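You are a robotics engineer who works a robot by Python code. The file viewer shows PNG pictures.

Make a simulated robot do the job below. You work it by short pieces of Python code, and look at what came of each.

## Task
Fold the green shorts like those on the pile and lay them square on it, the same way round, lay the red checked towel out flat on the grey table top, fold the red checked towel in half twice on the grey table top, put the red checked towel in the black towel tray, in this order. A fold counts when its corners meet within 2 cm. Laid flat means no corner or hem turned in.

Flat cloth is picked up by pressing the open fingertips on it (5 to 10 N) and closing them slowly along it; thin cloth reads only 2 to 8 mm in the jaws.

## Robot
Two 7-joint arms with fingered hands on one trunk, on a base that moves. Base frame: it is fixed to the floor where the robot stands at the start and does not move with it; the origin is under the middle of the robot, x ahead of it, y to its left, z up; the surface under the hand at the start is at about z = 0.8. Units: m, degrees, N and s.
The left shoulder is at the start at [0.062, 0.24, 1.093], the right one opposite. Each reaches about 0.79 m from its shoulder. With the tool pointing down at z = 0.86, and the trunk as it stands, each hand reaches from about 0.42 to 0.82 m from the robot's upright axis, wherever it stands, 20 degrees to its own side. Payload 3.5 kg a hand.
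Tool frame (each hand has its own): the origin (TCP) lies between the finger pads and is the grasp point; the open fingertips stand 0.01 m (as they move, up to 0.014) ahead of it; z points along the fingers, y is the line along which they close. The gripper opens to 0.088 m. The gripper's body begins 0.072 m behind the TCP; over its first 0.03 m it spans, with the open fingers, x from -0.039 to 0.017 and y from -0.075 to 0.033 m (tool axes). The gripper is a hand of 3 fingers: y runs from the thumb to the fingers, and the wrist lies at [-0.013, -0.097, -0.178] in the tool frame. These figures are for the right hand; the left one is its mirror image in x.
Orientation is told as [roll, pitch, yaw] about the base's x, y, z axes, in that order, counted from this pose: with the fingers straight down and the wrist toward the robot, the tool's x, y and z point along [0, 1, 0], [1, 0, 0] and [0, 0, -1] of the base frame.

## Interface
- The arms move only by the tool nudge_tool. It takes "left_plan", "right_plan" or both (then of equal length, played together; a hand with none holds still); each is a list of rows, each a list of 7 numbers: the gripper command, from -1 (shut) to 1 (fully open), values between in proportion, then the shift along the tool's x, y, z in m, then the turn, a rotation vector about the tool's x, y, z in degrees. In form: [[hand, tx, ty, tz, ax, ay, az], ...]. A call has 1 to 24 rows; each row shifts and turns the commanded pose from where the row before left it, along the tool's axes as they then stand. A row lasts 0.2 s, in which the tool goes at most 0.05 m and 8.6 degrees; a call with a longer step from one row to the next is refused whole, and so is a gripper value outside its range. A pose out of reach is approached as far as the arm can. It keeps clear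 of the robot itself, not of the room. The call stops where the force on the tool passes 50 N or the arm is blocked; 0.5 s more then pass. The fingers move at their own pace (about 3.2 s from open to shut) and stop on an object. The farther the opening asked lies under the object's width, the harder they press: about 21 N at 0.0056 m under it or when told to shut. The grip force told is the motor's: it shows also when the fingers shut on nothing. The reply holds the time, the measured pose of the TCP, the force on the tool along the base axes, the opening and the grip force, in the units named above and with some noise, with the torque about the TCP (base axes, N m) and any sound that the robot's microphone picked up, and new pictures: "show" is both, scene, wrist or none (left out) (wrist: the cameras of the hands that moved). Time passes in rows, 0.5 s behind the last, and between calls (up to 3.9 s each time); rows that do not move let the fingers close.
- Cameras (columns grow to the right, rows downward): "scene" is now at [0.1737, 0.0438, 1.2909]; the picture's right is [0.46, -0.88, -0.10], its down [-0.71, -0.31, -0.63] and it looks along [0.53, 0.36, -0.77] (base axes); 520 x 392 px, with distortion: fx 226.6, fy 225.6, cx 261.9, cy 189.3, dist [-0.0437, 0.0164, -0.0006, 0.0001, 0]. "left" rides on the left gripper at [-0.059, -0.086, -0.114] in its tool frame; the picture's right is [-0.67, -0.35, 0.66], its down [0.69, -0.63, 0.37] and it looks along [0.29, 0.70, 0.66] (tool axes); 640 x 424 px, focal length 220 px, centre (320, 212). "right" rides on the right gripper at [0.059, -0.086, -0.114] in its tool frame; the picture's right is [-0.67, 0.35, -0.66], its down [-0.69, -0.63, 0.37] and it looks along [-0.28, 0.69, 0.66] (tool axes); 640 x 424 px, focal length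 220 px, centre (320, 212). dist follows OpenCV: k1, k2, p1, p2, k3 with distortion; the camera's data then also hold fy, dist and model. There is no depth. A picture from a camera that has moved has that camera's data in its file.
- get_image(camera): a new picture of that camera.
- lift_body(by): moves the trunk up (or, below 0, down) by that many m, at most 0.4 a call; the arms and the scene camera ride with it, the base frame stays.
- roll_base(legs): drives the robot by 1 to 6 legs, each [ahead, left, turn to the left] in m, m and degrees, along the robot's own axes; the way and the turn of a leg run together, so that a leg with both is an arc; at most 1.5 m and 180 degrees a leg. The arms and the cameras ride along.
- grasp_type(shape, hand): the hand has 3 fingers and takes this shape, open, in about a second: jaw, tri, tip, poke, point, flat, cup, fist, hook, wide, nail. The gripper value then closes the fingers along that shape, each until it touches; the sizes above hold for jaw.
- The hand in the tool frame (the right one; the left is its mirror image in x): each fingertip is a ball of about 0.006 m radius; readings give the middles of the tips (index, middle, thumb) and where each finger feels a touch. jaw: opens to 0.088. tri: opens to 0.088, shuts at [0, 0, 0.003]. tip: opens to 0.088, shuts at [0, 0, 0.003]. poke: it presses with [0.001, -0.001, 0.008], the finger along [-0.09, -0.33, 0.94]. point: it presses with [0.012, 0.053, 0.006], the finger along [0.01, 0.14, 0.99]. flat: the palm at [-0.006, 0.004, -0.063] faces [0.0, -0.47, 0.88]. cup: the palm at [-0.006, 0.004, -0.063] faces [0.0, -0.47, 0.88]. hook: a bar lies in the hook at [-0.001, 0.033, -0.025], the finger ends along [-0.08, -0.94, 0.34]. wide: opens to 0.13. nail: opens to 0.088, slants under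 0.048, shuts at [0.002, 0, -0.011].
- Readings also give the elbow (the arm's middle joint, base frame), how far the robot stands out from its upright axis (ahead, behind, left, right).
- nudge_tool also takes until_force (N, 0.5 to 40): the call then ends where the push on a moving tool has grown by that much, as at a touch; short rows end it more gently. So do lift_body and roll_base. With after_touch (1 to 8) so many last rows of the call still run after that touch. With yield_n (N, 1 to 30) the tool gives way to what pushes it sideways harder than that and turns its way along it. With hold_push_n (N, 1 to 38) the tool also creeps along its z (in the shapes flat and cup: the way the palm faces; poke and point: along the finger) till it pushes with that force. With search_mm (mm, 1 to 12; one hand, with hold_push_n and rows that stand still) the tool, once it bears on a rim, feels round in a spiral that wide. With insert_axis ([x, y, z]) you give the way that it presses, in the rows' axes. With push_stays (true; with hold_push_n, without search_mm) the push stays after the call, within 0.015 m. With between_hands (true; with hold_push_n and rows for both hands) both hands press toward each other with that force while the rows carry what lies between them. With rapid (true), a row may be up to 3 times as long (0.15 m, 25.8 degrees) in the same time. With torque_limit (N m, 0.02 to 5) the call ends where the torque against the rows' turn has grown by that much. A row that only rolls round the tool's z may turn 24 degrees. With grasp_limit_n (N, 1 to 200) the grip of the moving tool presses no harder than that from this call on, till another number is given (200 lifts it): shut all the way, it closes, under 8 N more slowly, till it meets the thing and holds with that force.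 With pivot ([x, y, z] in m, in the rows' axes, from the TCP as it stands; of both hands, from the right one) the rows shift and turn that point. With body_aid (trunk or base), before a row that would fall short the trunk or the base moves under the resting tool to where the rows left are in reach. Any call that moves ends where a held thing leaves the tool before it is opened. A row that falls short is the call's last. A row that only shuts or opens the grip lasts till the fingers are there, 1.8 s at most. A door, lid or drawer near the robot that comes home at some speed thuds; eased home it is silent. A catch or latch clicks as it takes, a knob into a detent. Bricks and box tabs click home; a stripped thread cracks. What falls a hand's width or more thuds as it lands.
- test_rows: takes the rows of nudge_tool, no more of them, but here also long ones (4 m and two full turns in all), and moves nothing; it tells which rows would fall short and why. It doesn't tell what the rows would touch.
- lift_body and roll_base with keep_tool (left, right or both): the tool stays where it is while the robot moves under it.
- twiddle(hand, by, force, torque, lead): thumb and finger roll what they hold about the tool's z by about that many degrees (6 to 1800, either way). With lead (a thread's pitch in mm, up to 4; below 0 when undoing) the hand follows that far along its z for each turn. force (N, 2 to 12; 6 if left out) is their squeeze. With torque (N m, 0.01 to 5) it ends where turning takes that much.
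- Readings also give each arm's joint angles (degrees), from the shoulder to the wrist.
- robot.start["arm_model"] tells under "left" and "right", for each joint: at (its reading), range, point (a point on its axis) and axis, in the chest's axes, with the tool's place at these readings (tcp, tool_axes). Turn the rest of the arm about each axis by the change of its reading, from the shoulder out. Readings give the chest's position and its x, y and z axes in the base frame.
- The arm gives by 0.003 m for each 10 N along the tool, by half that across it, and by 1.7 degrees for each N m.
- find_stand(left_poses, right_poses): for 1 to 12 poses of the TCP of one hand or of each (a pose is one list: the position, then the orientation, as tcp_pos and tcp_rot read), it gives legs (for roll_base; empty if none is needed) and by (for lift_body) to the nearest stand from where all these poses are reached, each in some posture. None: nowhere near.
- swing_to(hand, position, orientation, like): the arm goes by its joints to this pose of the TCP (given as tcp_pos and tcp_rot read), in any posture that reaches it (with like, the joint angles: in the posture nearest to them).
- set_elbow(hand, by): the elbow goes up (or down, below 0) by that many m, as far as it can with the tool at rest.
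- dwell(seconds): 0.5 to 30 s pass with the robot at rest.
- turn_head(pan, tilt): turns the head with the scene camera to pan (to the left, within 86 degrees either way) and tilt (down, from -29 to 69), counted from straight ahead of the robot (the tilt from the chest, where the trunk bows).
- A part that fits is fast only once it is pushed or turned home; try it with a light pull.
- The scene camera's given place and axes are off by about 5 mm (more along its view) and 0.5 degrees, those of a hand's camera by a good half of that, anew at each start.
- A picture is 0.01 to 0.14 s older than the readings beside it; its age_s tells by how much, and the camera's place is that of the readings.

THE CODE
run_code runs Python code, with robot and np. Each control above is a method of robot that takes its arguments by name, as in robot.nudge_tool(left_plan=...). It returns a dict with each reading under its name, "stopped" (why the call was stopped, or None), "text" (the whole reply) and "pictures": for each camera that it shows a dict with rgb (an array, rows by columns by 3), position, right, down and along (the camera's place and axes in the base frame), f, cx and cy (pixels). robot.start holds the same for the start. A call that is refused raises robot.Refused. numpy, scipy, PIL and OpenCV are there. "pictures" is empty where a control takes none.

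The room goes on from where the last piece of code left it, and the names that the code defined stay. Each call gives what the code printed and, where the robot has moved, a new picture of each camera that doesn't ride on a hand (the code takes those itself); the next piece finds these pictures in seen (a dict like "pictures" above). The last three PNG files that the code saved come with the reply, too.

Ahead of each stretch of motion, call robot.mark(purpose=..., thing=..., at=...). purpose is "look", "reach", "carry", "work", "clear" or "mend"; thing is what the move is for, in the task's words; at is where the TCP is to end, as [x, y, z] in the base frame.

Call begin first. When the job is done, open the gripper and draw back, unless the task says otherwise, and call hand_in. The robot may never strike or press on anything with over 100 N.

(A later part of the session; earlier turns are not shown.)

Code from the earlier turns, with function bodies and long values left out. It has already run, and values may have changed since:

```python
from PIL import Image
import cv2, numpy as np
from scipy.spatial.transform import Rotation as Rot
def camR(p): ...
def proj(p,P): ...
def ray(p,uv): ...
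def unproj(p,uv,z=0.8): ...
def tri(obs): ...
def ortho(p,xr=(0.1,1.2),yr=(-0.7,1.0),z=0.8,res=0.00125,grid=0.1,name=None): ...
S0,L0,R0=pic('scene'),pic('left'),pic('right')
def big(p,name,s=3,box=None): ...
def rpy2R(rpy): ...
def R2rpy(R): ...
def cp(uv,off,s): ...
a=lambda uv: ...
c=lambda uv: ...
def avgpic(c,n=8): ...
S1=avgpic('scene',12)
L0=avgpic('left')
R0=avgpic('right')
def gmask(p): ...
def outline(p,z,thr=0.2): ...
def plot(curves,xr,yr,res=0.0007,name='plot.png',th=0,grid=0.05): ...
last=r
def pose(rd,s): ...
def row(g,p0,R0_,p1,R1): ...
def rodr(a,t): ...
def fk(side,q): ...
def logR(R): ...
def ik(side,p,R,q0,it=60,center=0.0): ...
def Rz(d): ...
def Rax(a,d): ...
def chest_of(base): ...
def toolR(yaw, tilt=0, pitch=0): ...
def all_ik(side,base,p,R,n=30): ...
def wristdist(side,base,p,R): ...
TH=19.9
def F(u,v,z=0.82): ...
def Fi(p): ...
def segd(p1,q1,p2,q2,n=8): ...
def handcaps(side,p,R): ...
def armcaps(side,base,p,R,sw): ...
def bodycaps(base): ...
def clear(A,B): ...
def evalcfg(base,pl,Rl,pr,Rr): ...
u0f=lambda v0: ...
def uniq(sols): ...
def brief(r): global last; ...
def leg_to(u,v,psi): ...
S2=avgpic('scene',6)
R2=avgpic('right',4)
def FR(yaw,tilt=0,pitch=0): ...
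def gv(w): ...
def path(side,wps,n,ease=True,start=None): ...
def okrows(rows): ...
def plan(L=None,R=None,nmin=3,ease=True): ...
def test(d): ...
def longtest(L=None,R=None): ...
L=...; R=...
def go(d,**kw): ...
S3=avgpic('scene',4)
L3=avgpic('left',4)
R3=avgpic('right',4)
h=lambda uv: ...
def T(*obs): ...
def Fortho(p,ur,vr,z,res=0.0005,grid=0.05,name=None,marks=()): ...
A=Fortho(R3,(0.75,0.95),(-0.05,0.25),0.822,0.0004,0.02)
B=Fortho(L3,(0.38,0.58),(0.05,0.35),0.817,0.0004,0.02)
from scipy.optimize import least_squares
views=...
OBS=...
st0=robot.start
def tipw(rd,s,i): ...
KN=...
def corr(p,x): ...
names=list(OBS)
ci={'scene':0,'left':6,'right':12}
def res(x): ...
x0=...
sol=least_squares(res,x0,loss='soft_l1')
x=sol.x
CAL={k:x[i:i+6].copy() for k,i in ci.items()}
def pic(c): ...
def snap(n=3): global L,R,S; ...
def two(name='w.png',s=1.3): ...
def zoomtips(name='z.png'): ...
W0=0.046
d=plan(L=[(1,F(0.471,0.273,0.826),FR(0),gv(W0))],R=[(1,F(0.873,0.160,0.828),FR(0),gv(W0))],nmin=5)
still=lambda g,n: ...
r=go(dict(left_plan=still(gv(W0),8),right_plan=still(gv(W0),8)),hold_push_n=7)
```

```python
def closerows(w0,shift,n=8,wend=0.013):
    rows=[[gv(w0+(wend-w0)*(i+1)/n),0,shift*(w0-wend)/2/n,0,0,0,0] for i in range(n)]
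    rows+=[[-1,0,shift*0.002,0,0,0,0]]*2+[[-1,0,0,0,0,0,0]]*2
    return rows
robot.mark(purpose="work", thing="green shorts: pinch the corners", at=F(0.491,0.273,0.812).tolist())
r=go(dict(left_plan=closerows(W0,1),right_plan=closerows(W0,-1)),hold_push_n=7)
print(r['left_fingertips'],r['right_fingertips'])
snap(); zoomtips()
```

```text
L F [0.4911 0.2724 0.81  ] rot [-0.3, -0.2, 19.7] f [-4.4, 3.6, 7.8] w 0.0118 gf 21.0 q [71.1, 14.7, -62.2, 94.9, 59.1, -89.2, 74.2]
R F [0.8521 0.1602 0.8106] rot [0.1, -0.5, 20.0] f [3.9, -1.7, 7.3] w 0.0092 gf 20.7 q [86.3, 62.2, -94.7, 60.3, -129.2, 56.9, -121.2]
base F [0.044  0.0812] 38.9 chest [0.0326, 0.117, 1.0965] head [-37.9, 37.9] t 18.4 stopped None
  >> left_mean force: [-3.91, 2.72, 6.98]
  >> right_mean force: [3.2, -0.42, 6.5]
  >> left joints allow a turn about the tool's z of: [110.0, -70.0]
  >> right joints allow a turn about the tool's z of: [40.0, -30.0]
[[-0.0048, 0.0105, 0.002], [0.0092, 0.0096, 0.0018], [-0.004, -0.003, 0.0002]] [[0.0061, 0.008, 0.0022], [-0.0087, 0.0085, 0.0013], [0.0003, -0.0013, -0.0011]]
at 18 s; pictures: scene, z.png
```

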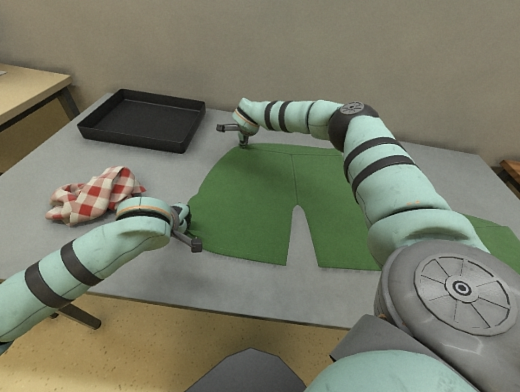

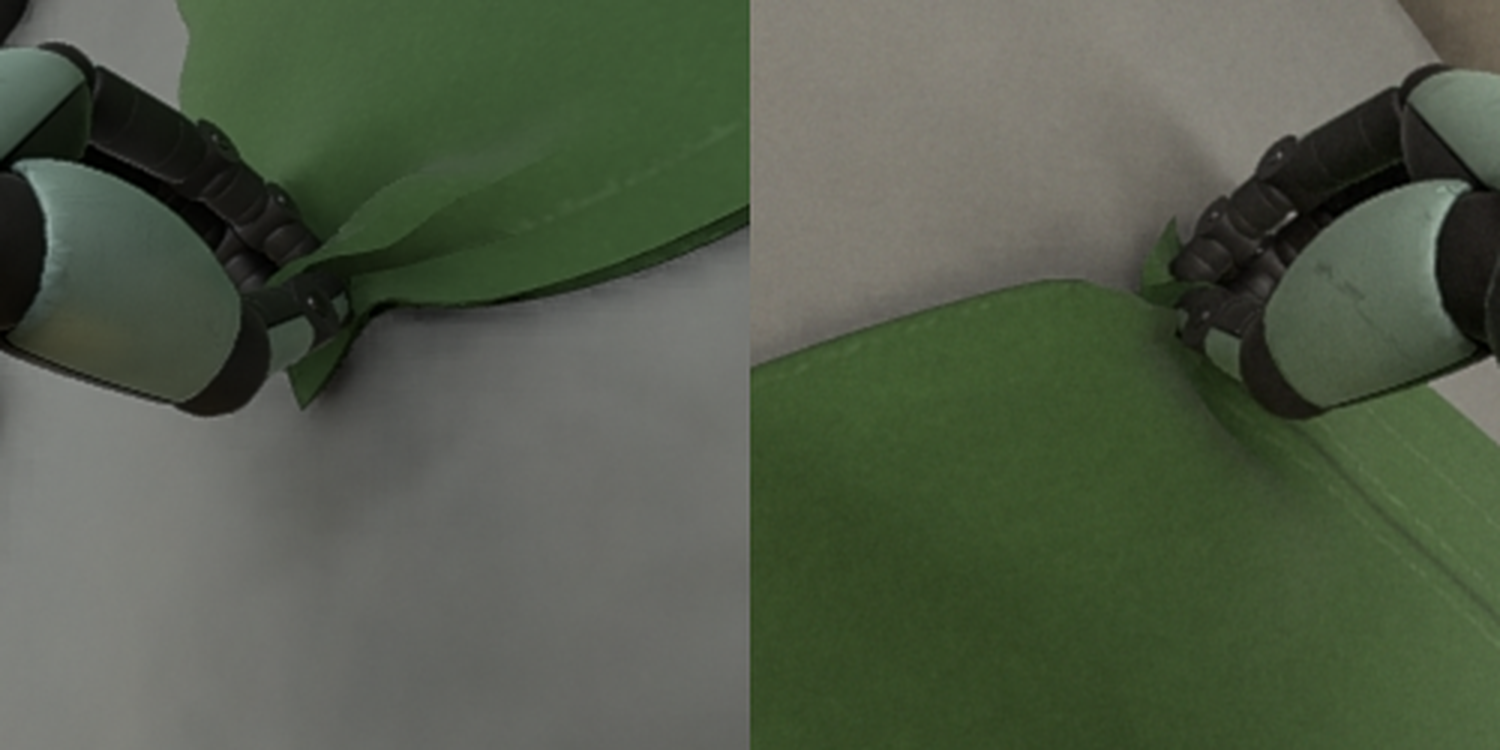

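```python
robot.mark(purpose="work", thing="green shorts: fold left half onto right", at=F(0.491,-0.31,0.825).tolist())
d=plan(L=[(1,F(0.492,0.258,0.875),FR(0,-5),-1)],R=[(1,F(0.851,0.146,0.868),FR(0,0),-1)],nmin=5)
r=go(d)
print(r['left_fingertips'],r['right_fingertips'])
snap(); zoomtips(); big(S,'s.png',3,box=(120,80,440,300))
```

```text
L F [0.4922 0.2577 0.8718] rot [-4.7, 0.4, 20.1] f [-3.8, 2.1, -0.4] w 0.0066 gf 20.9 q [76.1, 14.7, -56.8, 98.2, 69.5, -96.1, 79.1]
R F [0.8509 0.1457 0.8635] rot [0.1, 0.3, 19.5] f [-0.1, -0.2, -2.3] w 0.0036 gf 21.1 q [91.9, 68.9, -95.1, 67.1, -127.5, 62.7, -125.6]
base F [0.044  0.0812] 38.9 chest [0.0349, 0.1185, 1.0963] head [-37.9, 37.9] t 19.9 stopped None
  >> left joints allow a turn about the tool's z of: [120.0, -70.0]
  >> right joints allow a turn about the tool's z of: [50.0, -30.0]
[[-0.0063, 0.0103, 0.0031], [0.0091, 0.0084, 0.0019], [-0.0061, -0.0022, -0.0002]] [[0.0074, 0.0069, 0.0038], [-0.009, 0.0072, 0.0015], [0.0012, 0.0002, -0.0004]]
at 20 s; pictures: scene, z.png, s.png
```

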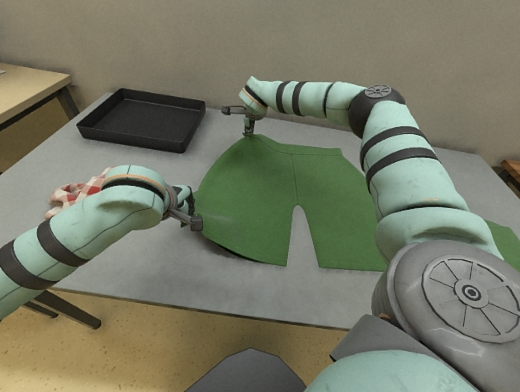

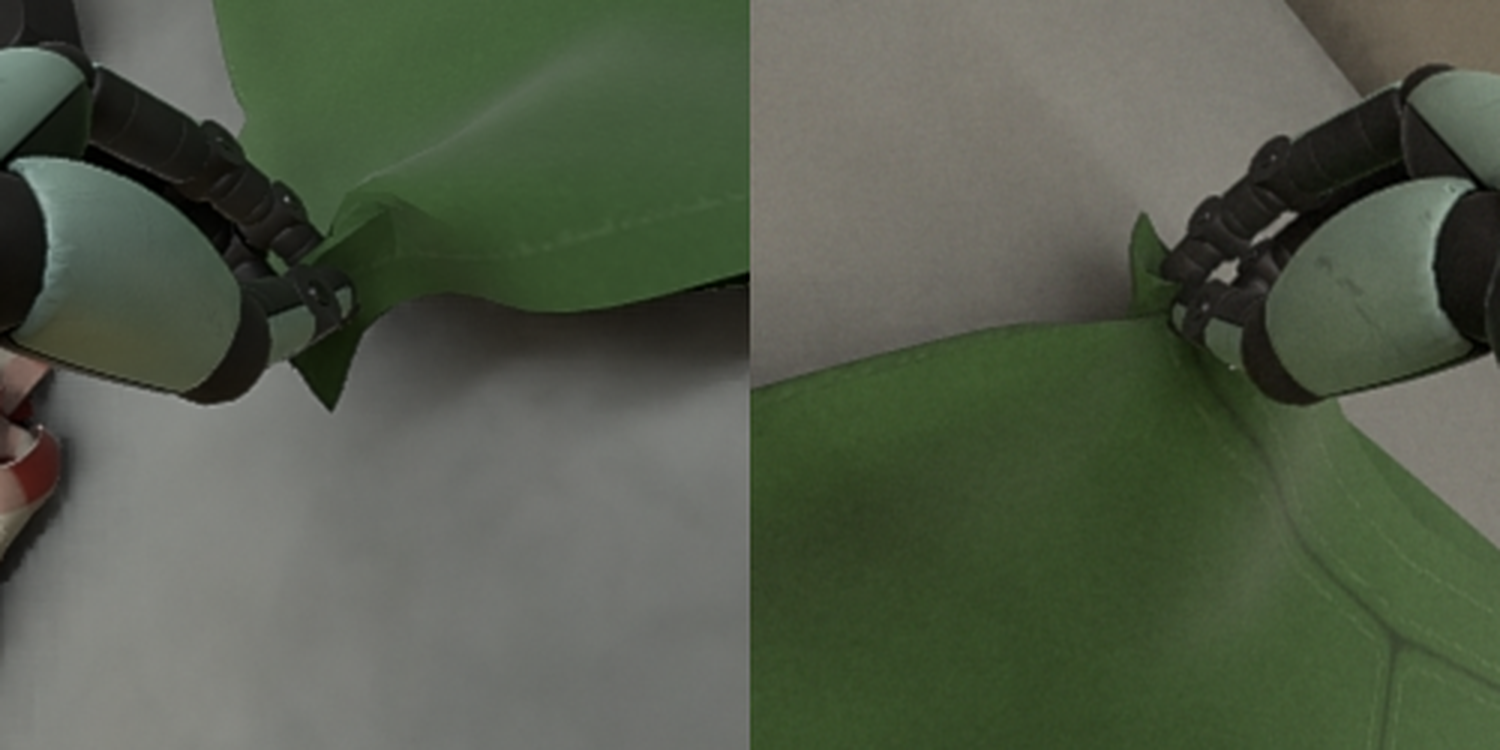

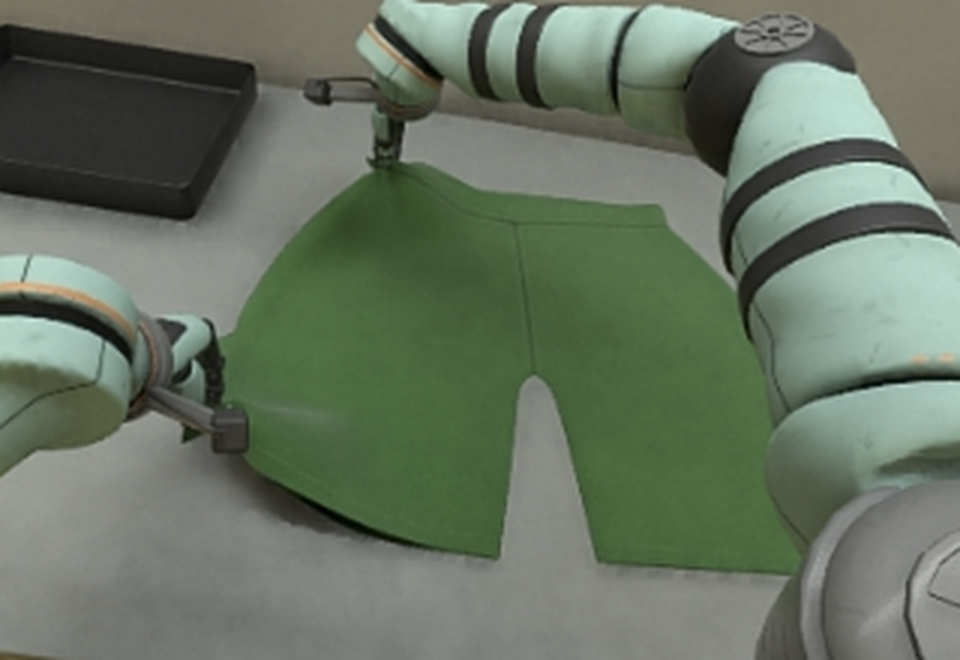

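```python
VC=-0.019
def arc(r_,a,k=1.0): return VC+r_*np.cos(np.radians(a)), 0.812+k*r_*np.sin(np.radians(a))
Lw=[];Rw=[]
for f,a_ in ((0.5,36),(1,55)):
    v,z=arc(0.287,a_); Lw.append((f,F(0.491,v,z),FR(0,-5-5*f),-1))
    v,z=arc(0.174,a_-1); Rw.append((f,F(0.851,v,z),FR(0,12*f),-1))
d=plan(L=Lw,R=Rw,nmin=10); test(d)
r=go(d)
snap(); two(); big(S,'s.png',3,box=(100,40,440,300))
```

```text
10 rows: ['every row is in reach']
L F [0.4913 0.1459 1.0474] rot [-10.1, 0.1, 20.1] f [-3.1, 2.4, -3.6] w 0.0066 gf 20.6 q [106.9, 8.6, -53.5, 91.4, 94.2, -102.3, 98.1]
R F [0.8515 0.0831 0.9521] rot [11.8, 0.0, 20.0] f [-0.2, -0.3, -2.4] w 0.0008 gf 21.7 q [93.4, 87.6, -88.3, 78.2, -116.4, 58.1, -132.4]
base F [0.044  0.0812] 38.9 chest [0.0357, 0.1181, 1.0956] head [-37.9, 37.9] t 23.0 stopped None
  >> left joints allow a turn about the tool's z of: [100.0, -40.0]
  >> right joints allow a turn about the tool's z of: [80.0, -20.0]
at 23 s; pictures: scene, w.png, s.png
```

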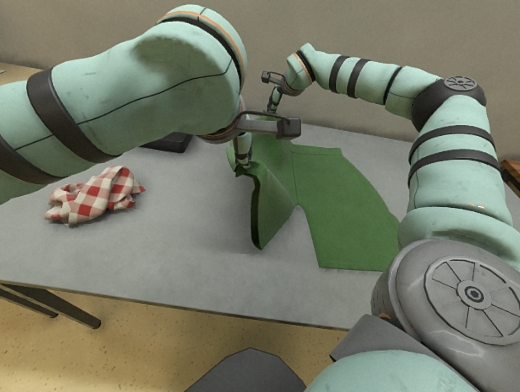

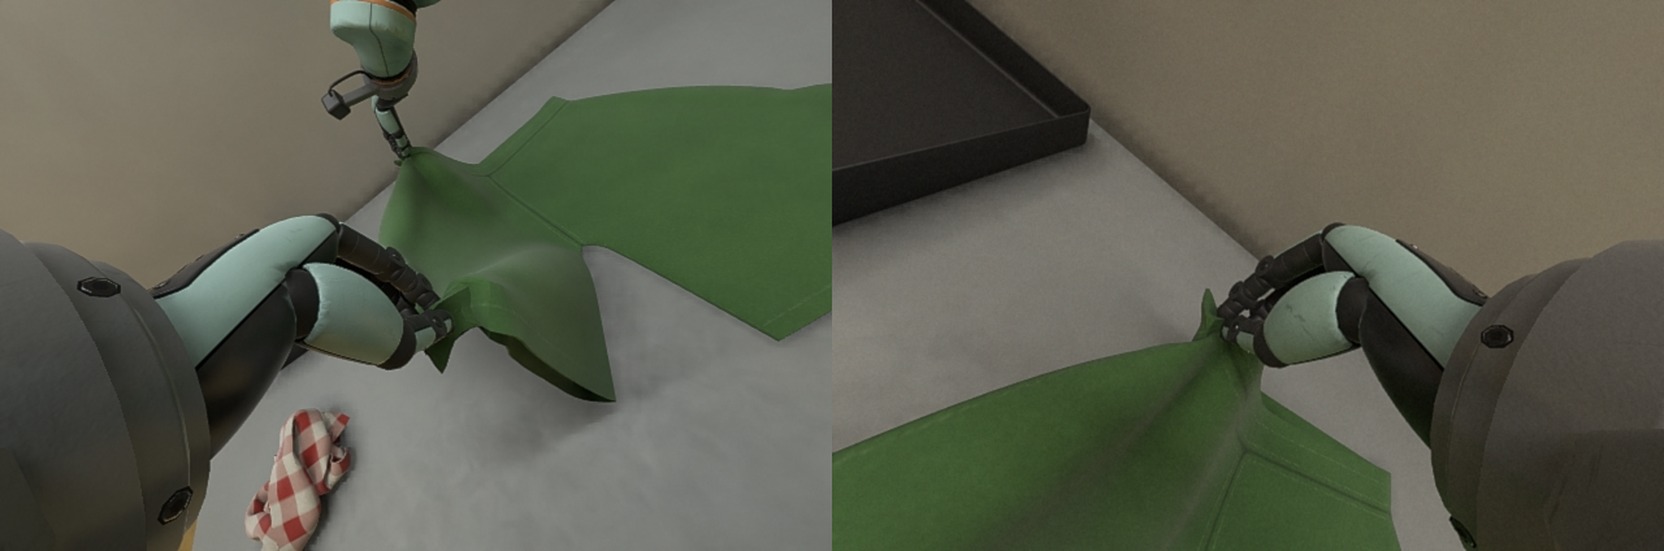

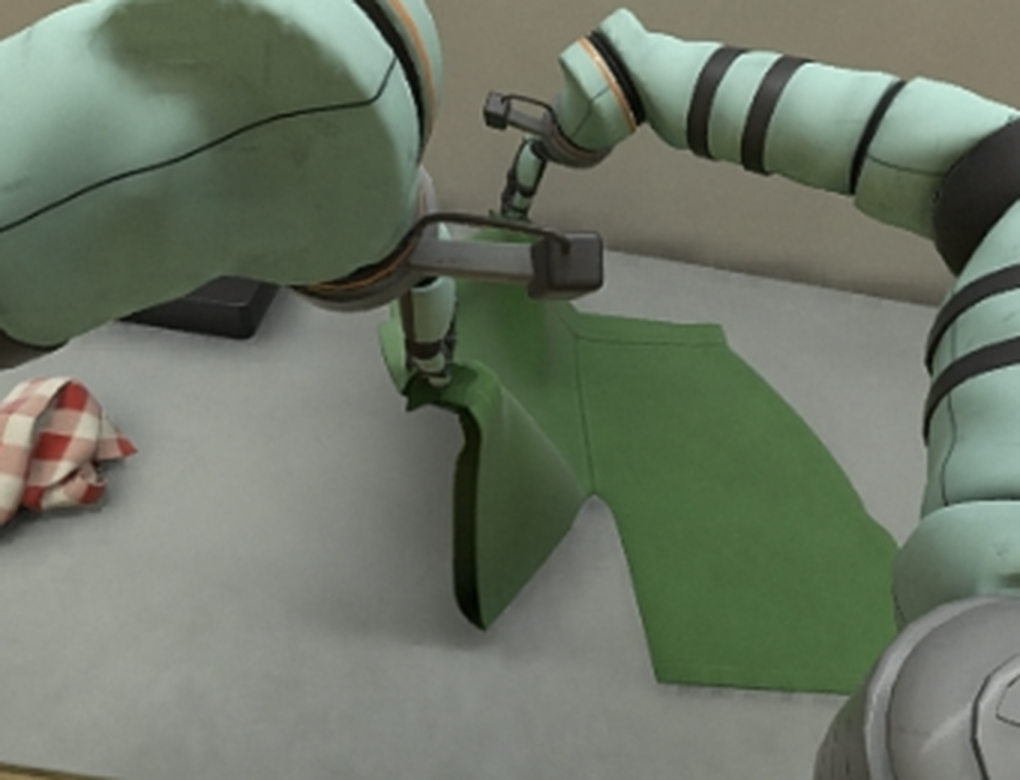

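```python
lg=leg_to(0.044,0.081-0.20,38.9); print(lg)
r=robot.roll_base(legs=[lg]); brief(r)
snap(); two(); big(S,'s.png',2)
```

```text
[-0.12567663230619242, -0.1558186848027352, 0.0]
L F [ 0.4908 -0.0478  1.0474] rot [-10.2, 0.1, 20.2] f [-1.4, 2.6, -2.4] w 0.0066 gf 21.3 q [106.8, 8.7, -53.4, 91.4, 94.2, -102.3, 98.0]
R F [ 0.8509 -0.1106  0.9521] rot [12.0, 0.1, 20.1] f [0.6, -1.1, -2.4] w 0.0008 gf 20.9 q [93.3, 87.7, -88.2, 78.2, -116.1, 58.0, -132.5]
base F [ 0.0418 -0.119 ] 38.9 chest [0.1016, -0.0654, 1.0956] head [-37.9, 37.9] t 26.2 stopped None
at 26 s; pictures: scene, w.png, s.png
```

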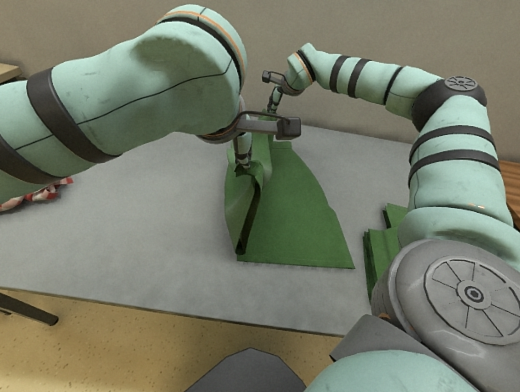

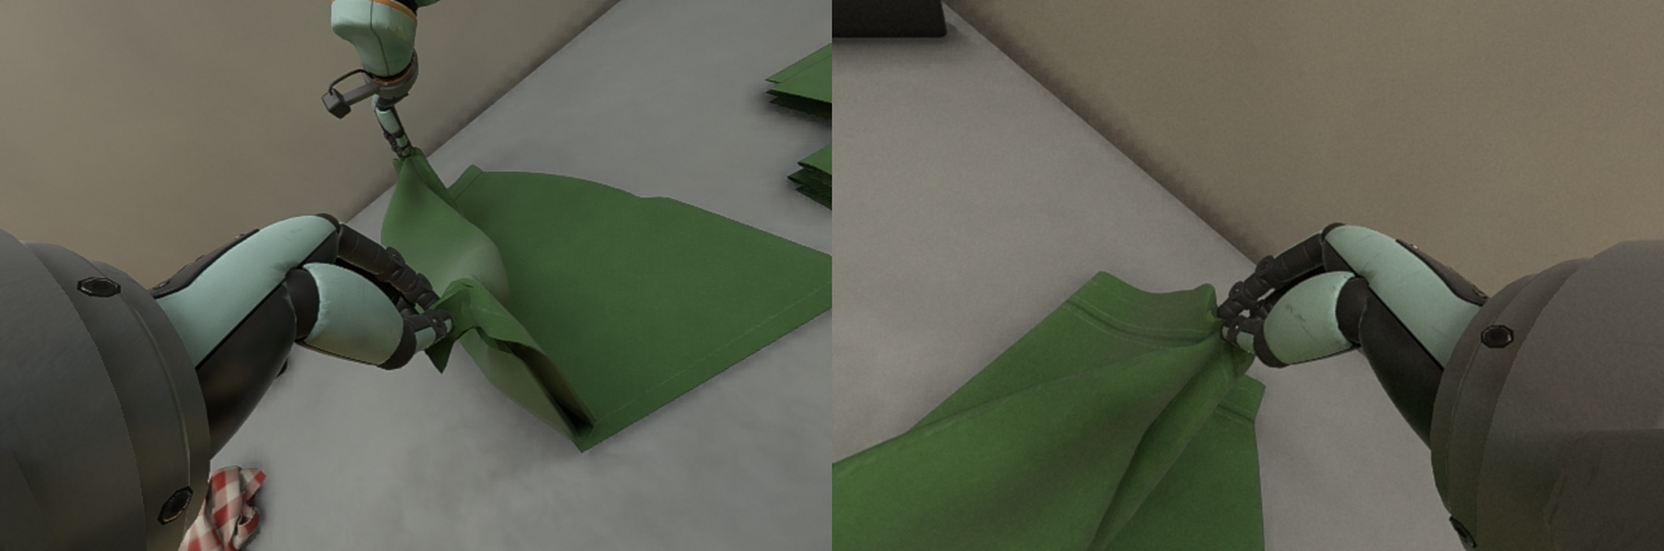

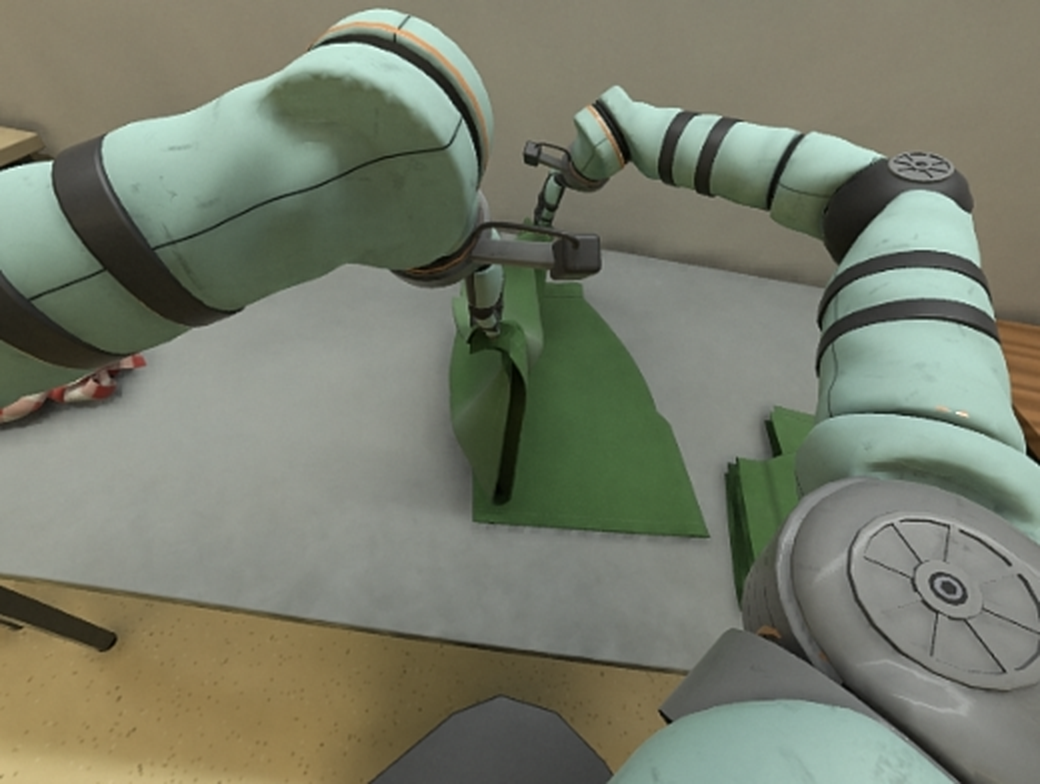

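```python
lg=leg_to(0.042,-0.119-0.13,38.9); print(lg)
r=robot.roll_base(legs=[lg],keep_tool='right'); brief(r)
snap(); two(); big(S,'s.png',2)
for tl,tr in ((0,40),(10,50),(20,55),(30,60),(-10,60)):
    print(tl,tr); longtest([(F(0.491,-0.27,0.95),FR(0,tl/2)),(F(0.491,-0.311,0.835),FR(0,tl))],[(F(0.851,-0.17,0.90),FR(0,tr*0.7)),(F(0.851,-0.198,0.835),FR(0,tr))])
```

```text
[-0.08144605624688651, -0.10128768562768815, 0.0]
L F [ 0.493  -0.1774  1.0474] rot [-10.2, 0.1, 20.1] f [-2.1, 3.2, -1.0] w 0.0066 gf 20.6 q [106.9, 8.6, -53.5, 91.3, 94.2, -102.3, 98.1]
R F [ 0.8526 -0.1102  0.9521] rot [12.0, 0.1, 20.1] f [-0.3, -2.2, -1.7] w 0.0008 gf 21.3 q [98.2, 67.6, -88.8, 64.3, -121.6, 64.5, -127.9]
base F [ 0.0476 -0.245 ] 38.6 chest [0.1474, -0.1854, 1.0956] head [-37.9, 37.9] t 32.8 stopped None
0 40
2 rows: ["left hand would fall short: row 1, 2 (row 1: the arm would meet the robot's body; short by 0.036 m and 3.0 degrees; no clear posture reaches the last pose from here; it does with the base -0.071 m ahead and -0.071 to the left; it does with the tool turned by [-13.0, -27.0, 0.0] degrees about the base axes; with body_aid the robot looks for a place from which the rows are in reach)"]
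10 50
2 rows: ["left hand would fall short: row 1, 2 (row 1: the arm would meet the robot's body; short by 0.049 m and 5.0 degrees; no clear posture reaches the last pose from here; it does with the base -0.071 m ahead and -0.071 to the left; it does with the tool turned by [-13.0, -27.0, -4.0] degrees about the base axes; with body_aid the robot looks for a place from which the rows are in reach)"]
20 55
2 rows: ["left hand would fall short: row 1, 2 (row 1: the arm would meet the robot's body; short by 0.059 m and 9.0 degrees; no clear posture reaches the last pose from here; it does with the base -0.141 m ahead and -0.141 to the left; with body_aid the robot looks for a place from which the rows are in reach)"]
30 60
2 rows: ["left hand would fall short: row 1, 2 (row 1: the arm would meet the robot's body; short by 0.067 m and 12.0 degrees; no clear posture reaches the last pose from here; it does with the base -0.141 m ahead and -0.141 to the left; with body_aid the robot looks for a place from which the rows are in reach)"]
-10 60
2 rows: ["left hand would fall short: row 1, 2 (row 1: the arm would meet the robot's body; short by 0.021 m and 1.0 degrees; no clear posture reaches the last pose from here; it does with the base -0.071 m ahead and -0.071 to the left; it does with the tool turned by [-6.0, -13.0, 2.0] degrees about the base axes; with body_aid the robot looks for a place from which the rows are in reach)"]
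at 33 s; pictures: scene, w.png, s.png
```

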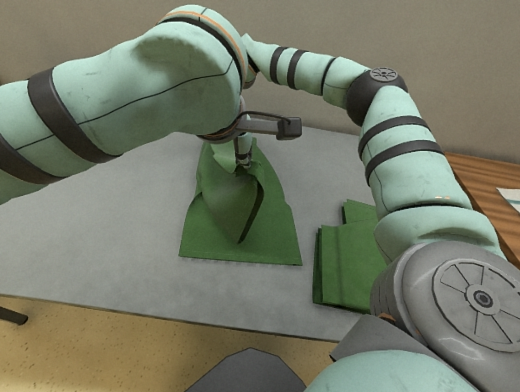

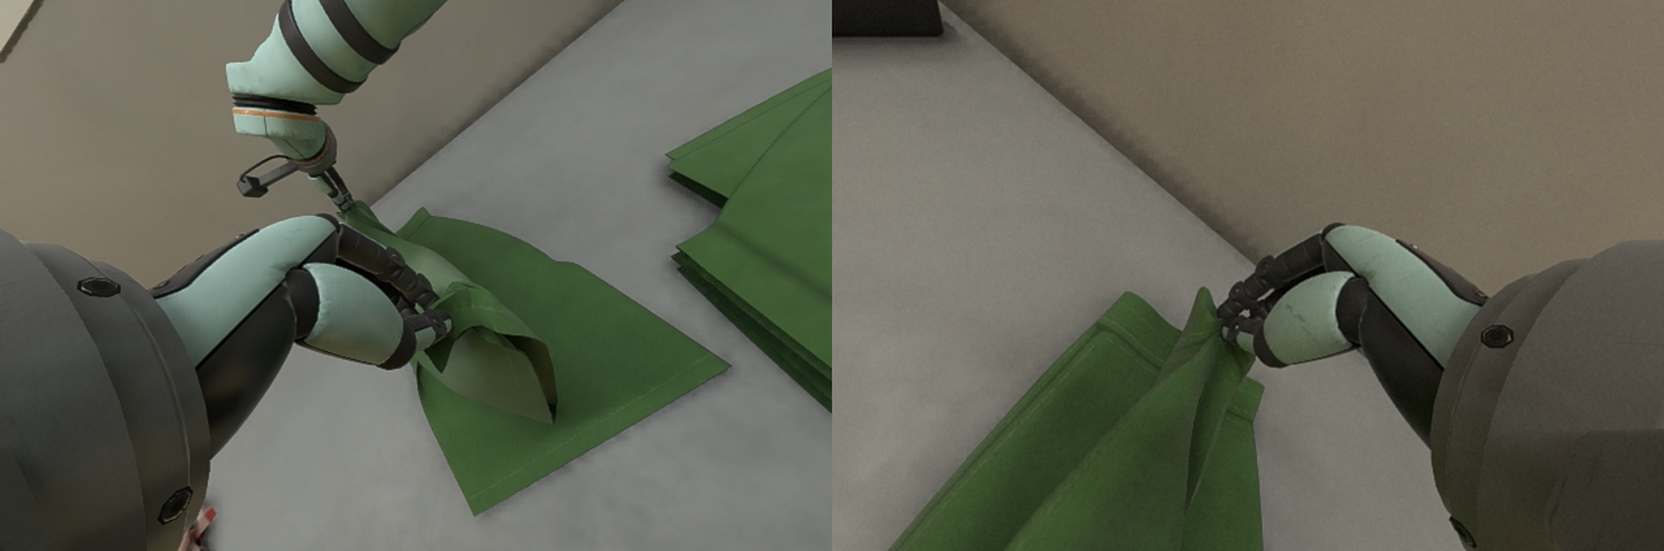

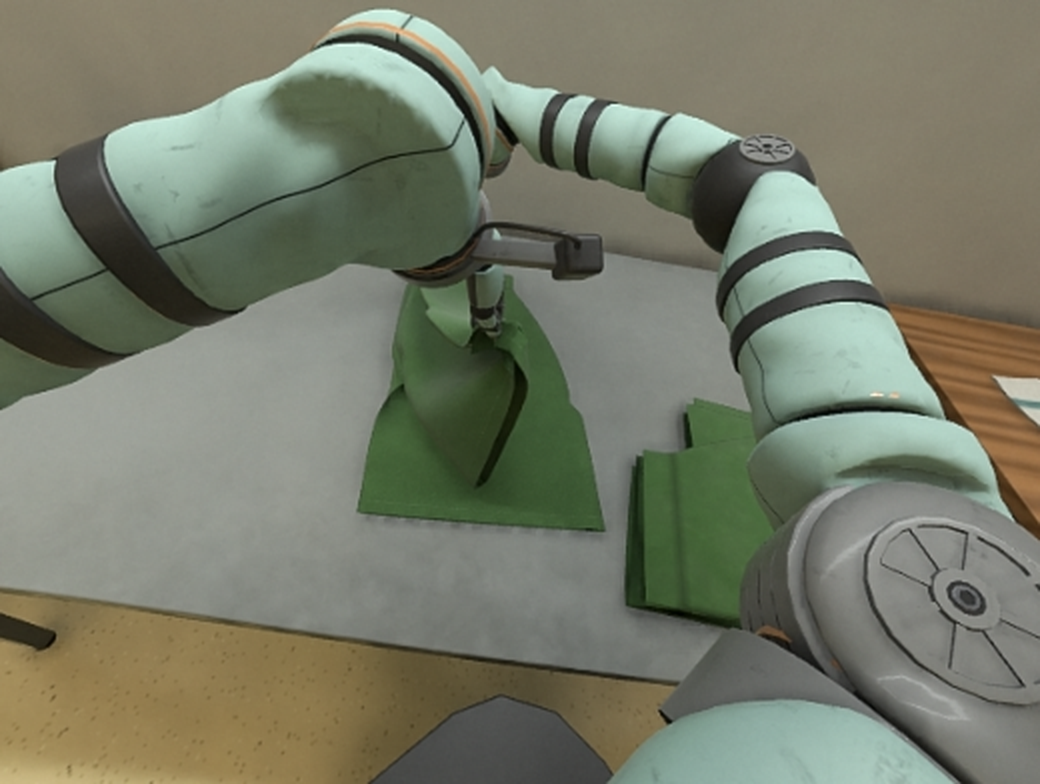

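```python
print('tip',T((S,h((478,487))),(L,cp((554,424),(0,0),1.3))))
print('hemR_out',T((S,h((605,530))),(L,cp((732,366),(0,0),1.3))))
print('hemR_in',T((S,h((358,512))),(L,cp((474,516),(0,0),1.3))))
S5,L5=S,L
big(L,'l.png',6,box=(490,40,640,330))
big(S,'s.png',6,box=(290,180,420,330))
```

```text
tip (array([ 0.4629, -0.1838,  0.8345]), [0.0014, 0.0014])
hemR_out (array([ 0.4372, -0.3378,  0.8053]), [0.0006, 0.0006])
hemR_in (array([ 0.4353, -0.0545,  0.8013]), [0.0001, 0.0001])
at 33 s; pictures: l.png, s.png
```

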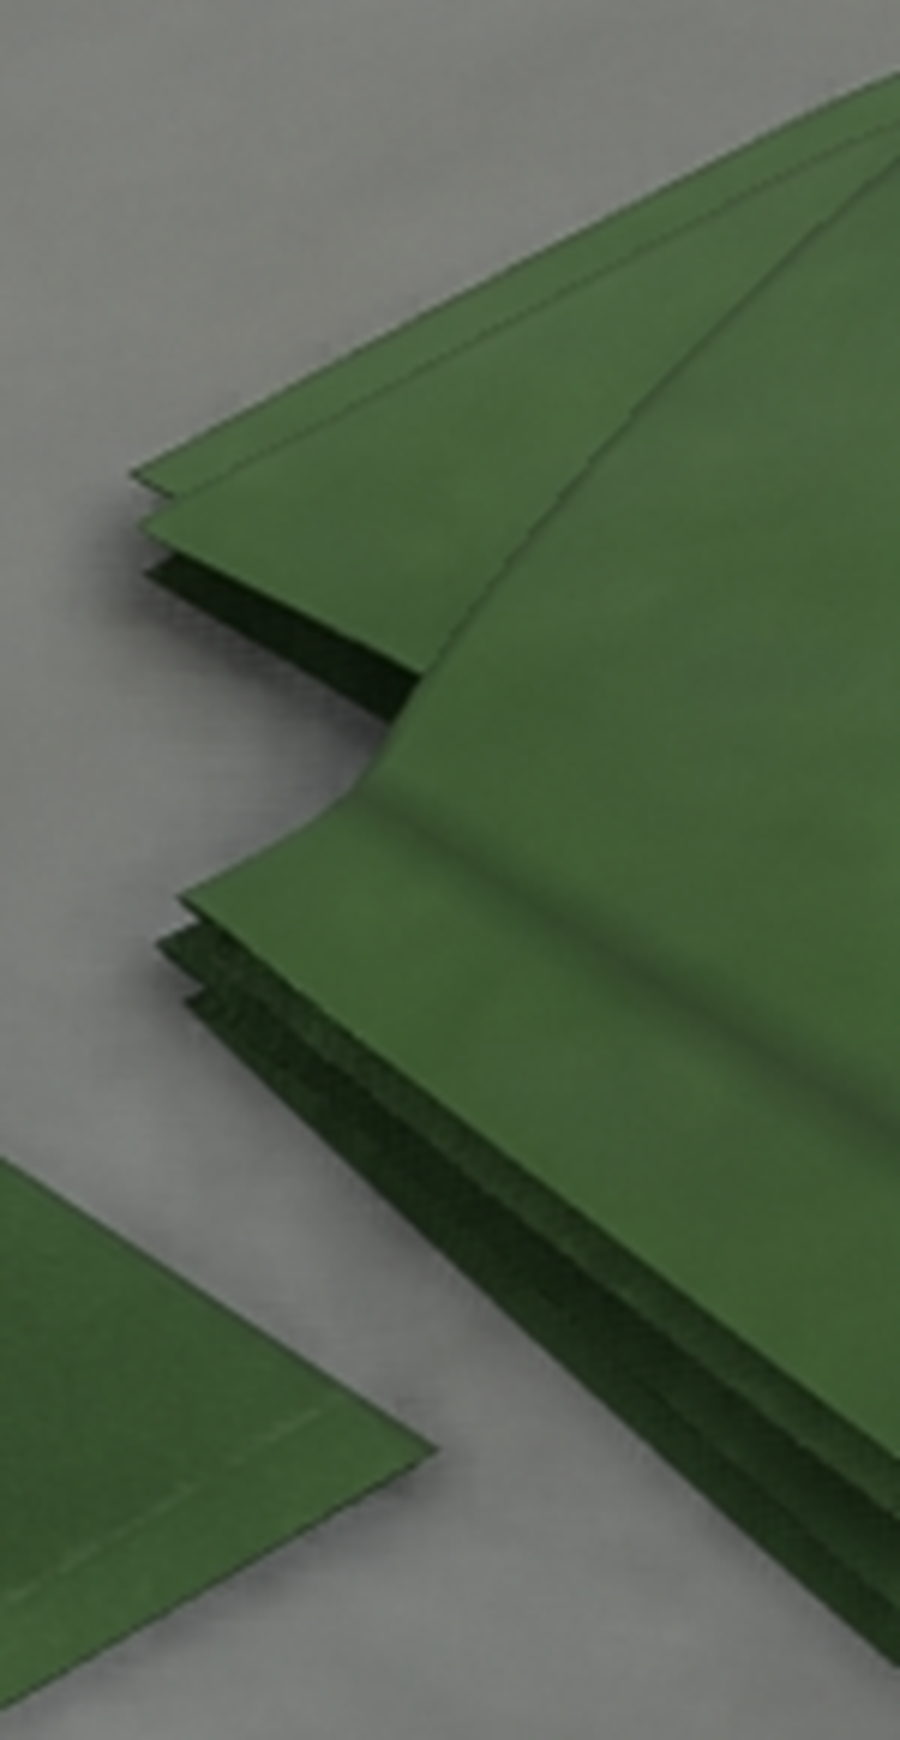

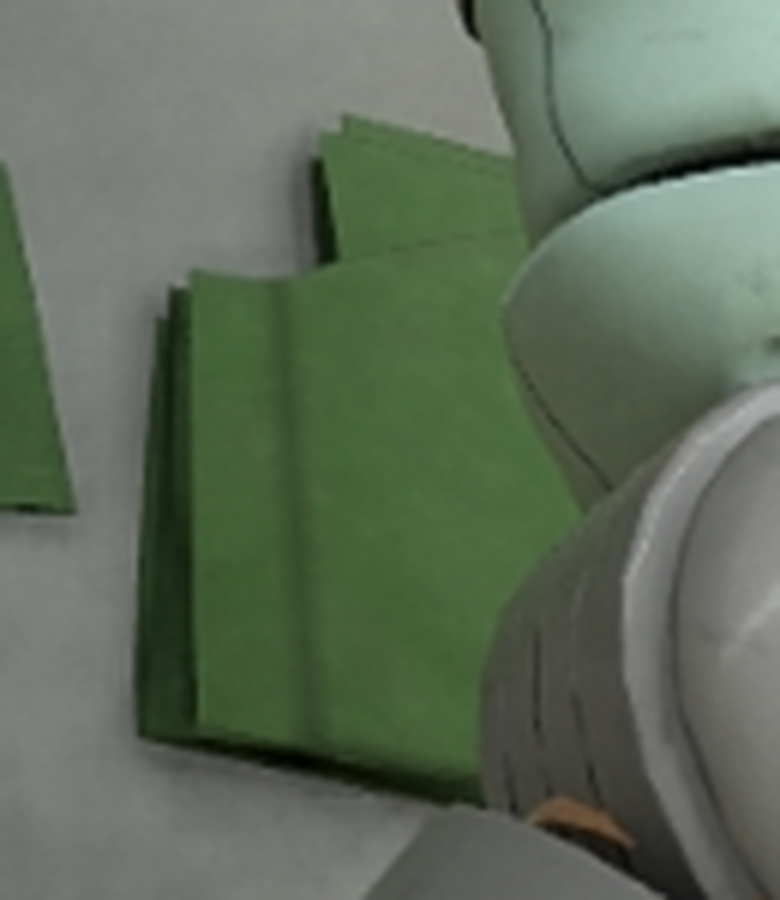

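```python
robot.mark(purpose="mend", thing="green shorts: land the inner hem corner on its mate", at=F(0.489,-0.11,0.98).tolist())
d=plan(L=[(0.55,F(0.491,-0.025,1.045),FR(0,-5),-1),(0.75,F(0.488,-0.04,1.012),FR(0,0),-1),(1,F(0.488,-0.11,0.98),FR(0,0),-1)],
       R=[(0.55,F(0.849,-0.10,0.957),FR(0,30),-1),(0.75,F(0.85,-0.11,0.948),FR(0,38),-1),(1,F(0.851,-0.135,0.925),FR(0,45),-1)],nmin=20,ease=False)
test(d); r=go(d)
snap(); two(); big(S,'s.png',2)
```

```text
20 rows: ['every row is in reach']
L F [ 0.4875 -0.111   0.9801] rot [0.2, -0.1, 19.9] f [-2.3, 3.1, 0.2] w 0.0064 gf 20.9 q [98.9, 14.5, -59.6, 98.8, 87.8, -105.0, 94.2]
R F [ 0.8514 -0.1357  0.9251] rot [45.0, -0.3, 19.9] f [0.0, 1.4, -1.2] w 0.0006 gf 20.5 q [74.1, 80.6, -72.1, 76.7, -108.4, 25.5, -106.0]
base F [ 0.0477 -0.245 ] 38.6 chest [0.1479, -0.1862, 1.0953] head [-37.9, 37.9] t 37.9 stopped None
  >> left joints allow a turn about the tool's z of: [120.0, -60.0]
  >> right joints allow a turn about the tool's z of: [80.0, -10.0]
at 38 s; pictures: scene, w.png, s.png
```

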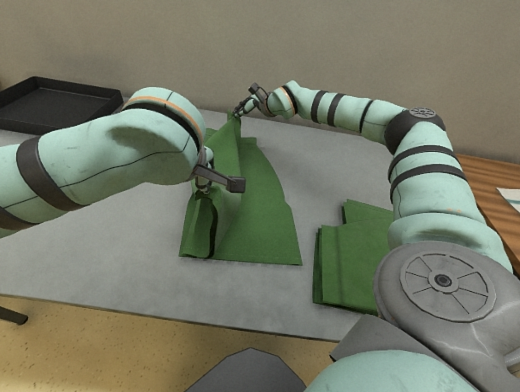

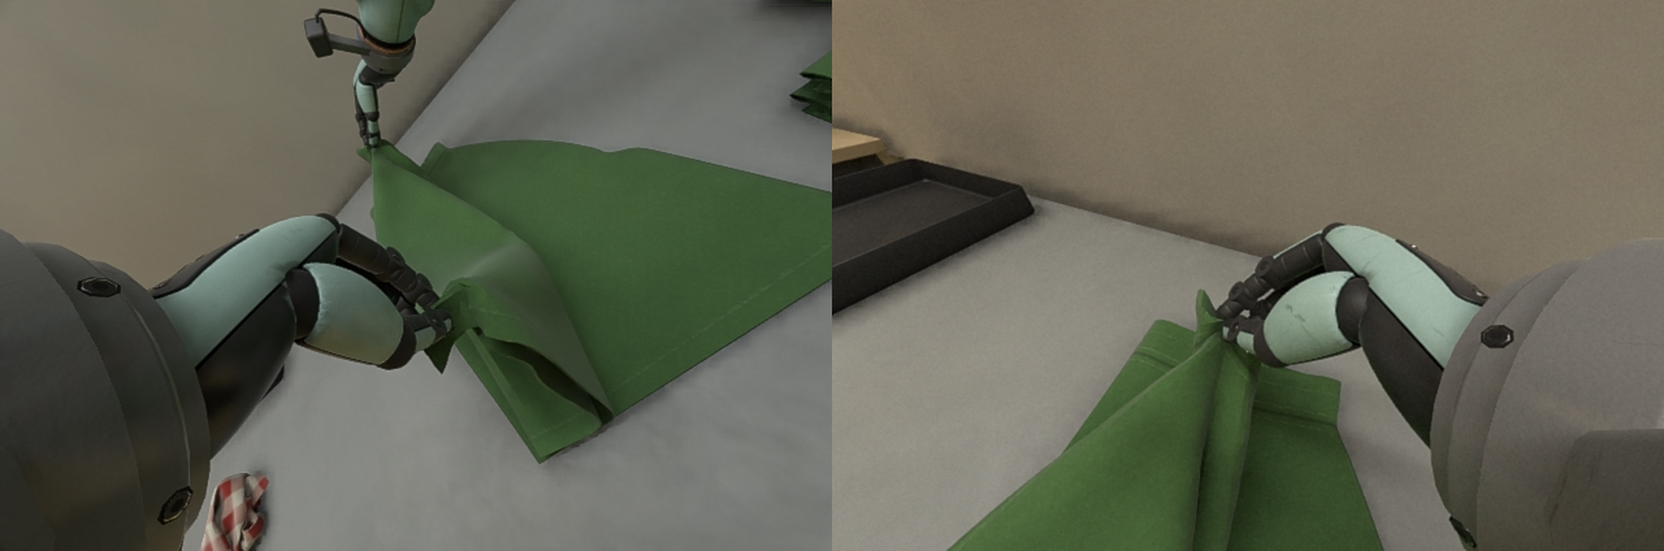

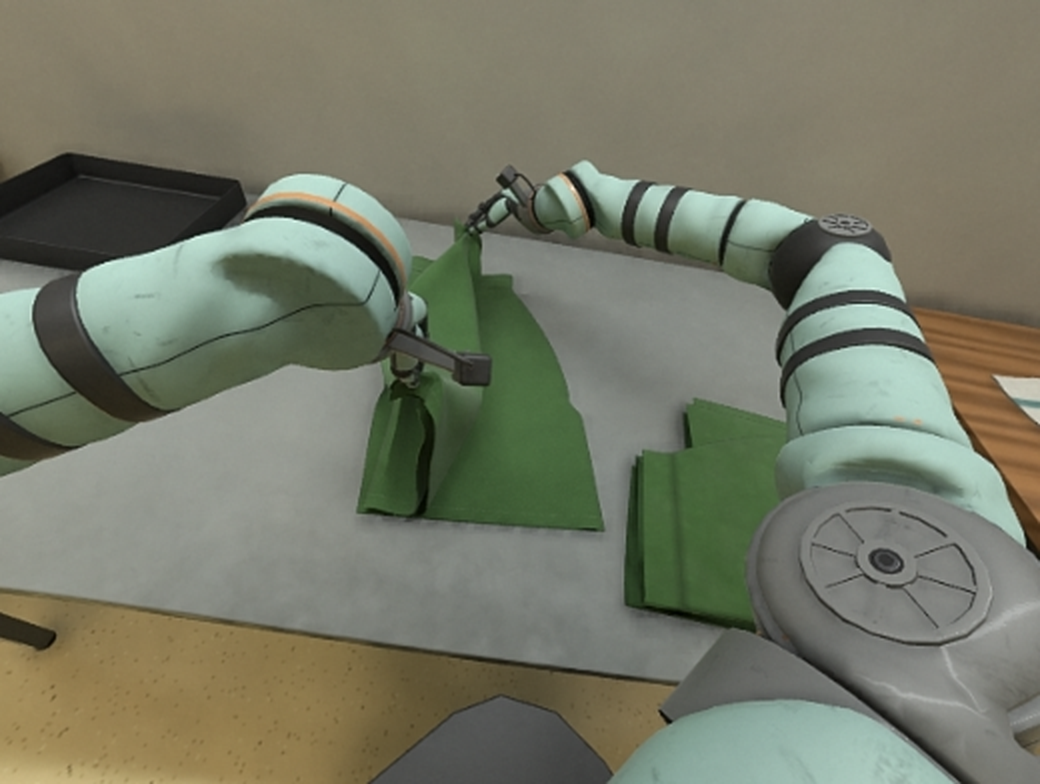

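```python
def virt(base):
    b=last['robot x, y, heading']; dR=Rz(b[2]-(base[2]+TH)); o=F(base[0],base[1],0); o0=np.array([b[0],b[1],0])
    return lambda p,Rm:(o0+dR@(np.array(p)-o),dR@Rm)
def vtest(base,L_=None,R_=None,keep=('left','right')):
    m=virt(base); A={}
    for s,W in (('left',L_),('right',R_)):
        if W is not None: A[s]=[m(*pose(last,s)) if s in keep else pose(last,s)]+[m(*w) for w in W]
    d={}
    for s,W in A.items():
        p,Rm=pose(last,s); rows=[]
        for (p1,R1) in W: rows.append(row(0,p,Rm,p1,R1)); p,Rm=np.array(p1),R1
        d[s+'_plan']=rows
    t=robot.test_rows(**d)
    return [l.split(';')[0]+';'+(l.split(';')[1] if ';' in l else '') for l in t['text'].split('\n') if 'fingertips' not in l]
for base in ((0.04,-0.34,38),(0.04,-0.37,38),(0.04,-0.34,32),(0.04,-0.30,28),(0.04,-0.33,26),(0.04,-0.40,38)):
    for tl in (0,15,30):
        print(base,tl,vtest(base,[(F(0.49,-0.22,0.91),FR(0,tl/2)),(F(0.491,-0.315,0.835),FR(0,tl))],[(F(0.851,-0.17,0.885),FR(0,52,5)),(F(0.851,-0.198,0.84),FR(0,58,10))]))
```

```text
(0.04, -0.34, 38) 0 ['every row is in reach;']
(0.04, -0.34, 38) 15 ["left hand would fall short: row 3 (row 3: the arm would meet the robot's body; short by 0.02 m and 1.0 degrees"]
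(0.04, -0.34, 38) 30 ["left hand would fall short: row 3 (row 3: the arm would meet the robot's body; short by 0.058 m and 7.0 degrees"]
(0.04, -0.37, 38) 0 ['every row is in reach;']
(0.04, -0.37, 38) 15 ['every row is in reach;']
(0.04, -0.37, 38) 30 ["left hand would fall short: row 3 (row 3: the arm would meet the robot's body; short by 0.03 m and 4.0 degrees"]
(0.04, -0.34, 32) 0 ['every row is in reach;']
(0.04, -0.34, 32) 15 ['every row is in reach;']
(0.04, -0.34, 32) 30 ["left hand would fall short: row 3 (row 3: the arm would meet the robot's body; short by 0.029 m and 4.0 degrees"]
(0.04, -0.3, 28) 0 ['every row is in reach;']
(0.04, -0.3, 28) 15 ['every row is in reach;']
(0.04, -0.3, 28) 30 ["left hand would fall short: row 3 (row 3: the arm would meet the robot's body; short by 0.04 m and 5.0 degrees"]
(0.04, -0.33, 26) 0 ['every row is in reach;']
(0.04, -0.33, 26) 15 ['every row is in reach;']
(0.04, -0.33, 26) 30 ['every row is in reach;']
(0.04, -0.4, 38) 0 ['every row is in reach;']
(0.04, -0.4, 38) 15 ['every row is in reach;']
(0.04, -0.4, 38) 30 ['every row is in reach;']
at 39 s; pictures: scene
```

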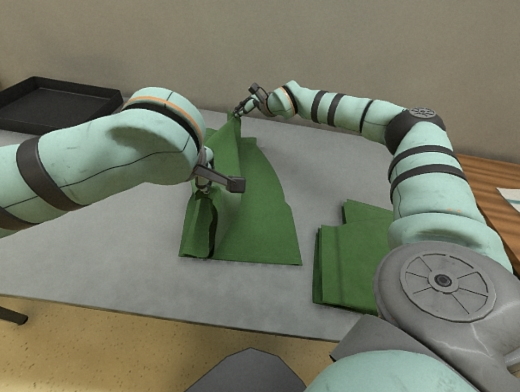

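```python
robot.mark(purpose="work", thing="green shorts: fold left half onto right", at=F(0.491,-0.315,0.835).tolist())
r=robot.roll_base(legs=[leg_to(0.04,-0.33,26)],keep_tool='both'); brief(r)
d=plan(L=[(0.6,F(0.489,-0.23,0.915),FR(0,18),-1),(1,F(0.490,-0.30,0.865),FR(0,30),-1)],
       R=[(0.6,F(0.851,-0.17,0.888),FR(0,53,5),-1),(1,F(0.851,-0.192,0.858),FR(0,58,8),-1)],nmin=12)
test(d)
```

```text
L F [ 0.4884 -0.1088  0.9796] rot [-0.2, -0.1, 20.1] f [-2.5, 1.0, -2.4] w 0.0064 gf 20.6 q [87.8, 40.9, -52.9, 113.3, 91.8, -106.6, 92.4]
R F [ 0.8531 -0.1324  0.9245] rot [44.9, -0.3, 19.9] f [1.5, 0.3, -2.9] w 0.0004 gf 20.8 q [89.4, 39.2, -71.7, 38.2, -101.0, 33.0, -128.7]
base F [ 0.0397 -0.3292] 26.2 chest [0.1764, -0.2715, 1.0945] head [-37.9, 37.9] t 41.5 stopped None
12 rows: ['every row is in reach']
at 42 s; pictures: scene
```

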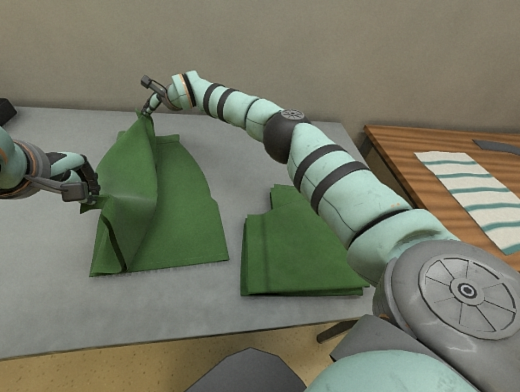

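```python
snap(); S6=S; big(S,'s6.png',6,box=(220,170,400,320))
r=go(d)
snap(); two(); big(S,'s.png',4,box=(40,70,300,310))
```

```text
L F [ 0.4906 -0.3008  0.8646] rot [30.1, -0.2, 19.9] f [0.0, 2.6, 0.6] w 0.0064 gf 20.9 q [106.3, -4.9, -84.8, 82.3, 90.1, -123.5, 116.0]
R F [ 0.8506 -0.1938  0.858 ] rot [58.3, -8.1, 19.7] f [1.2, 2.1, -2.4] w 0.0002 gf 21.2 q [68.1, 44.6, -54.5, 49.0, -84.0, 10.5, -146.6]
base F [ 0.0397 -0.3292] 26.2 chest [0.1769, -0.2731, 1.0947] head [-37.9, 37.9] t 45.1 stopped None
  >> left joints allow a turn about the tool's z of: [100.0, 0.0]
  >> right joints allow a turn about the tool's z of: [0.0, 0.0]
at 45 s; pictures: scene, s6.png, w.png, s.png
```

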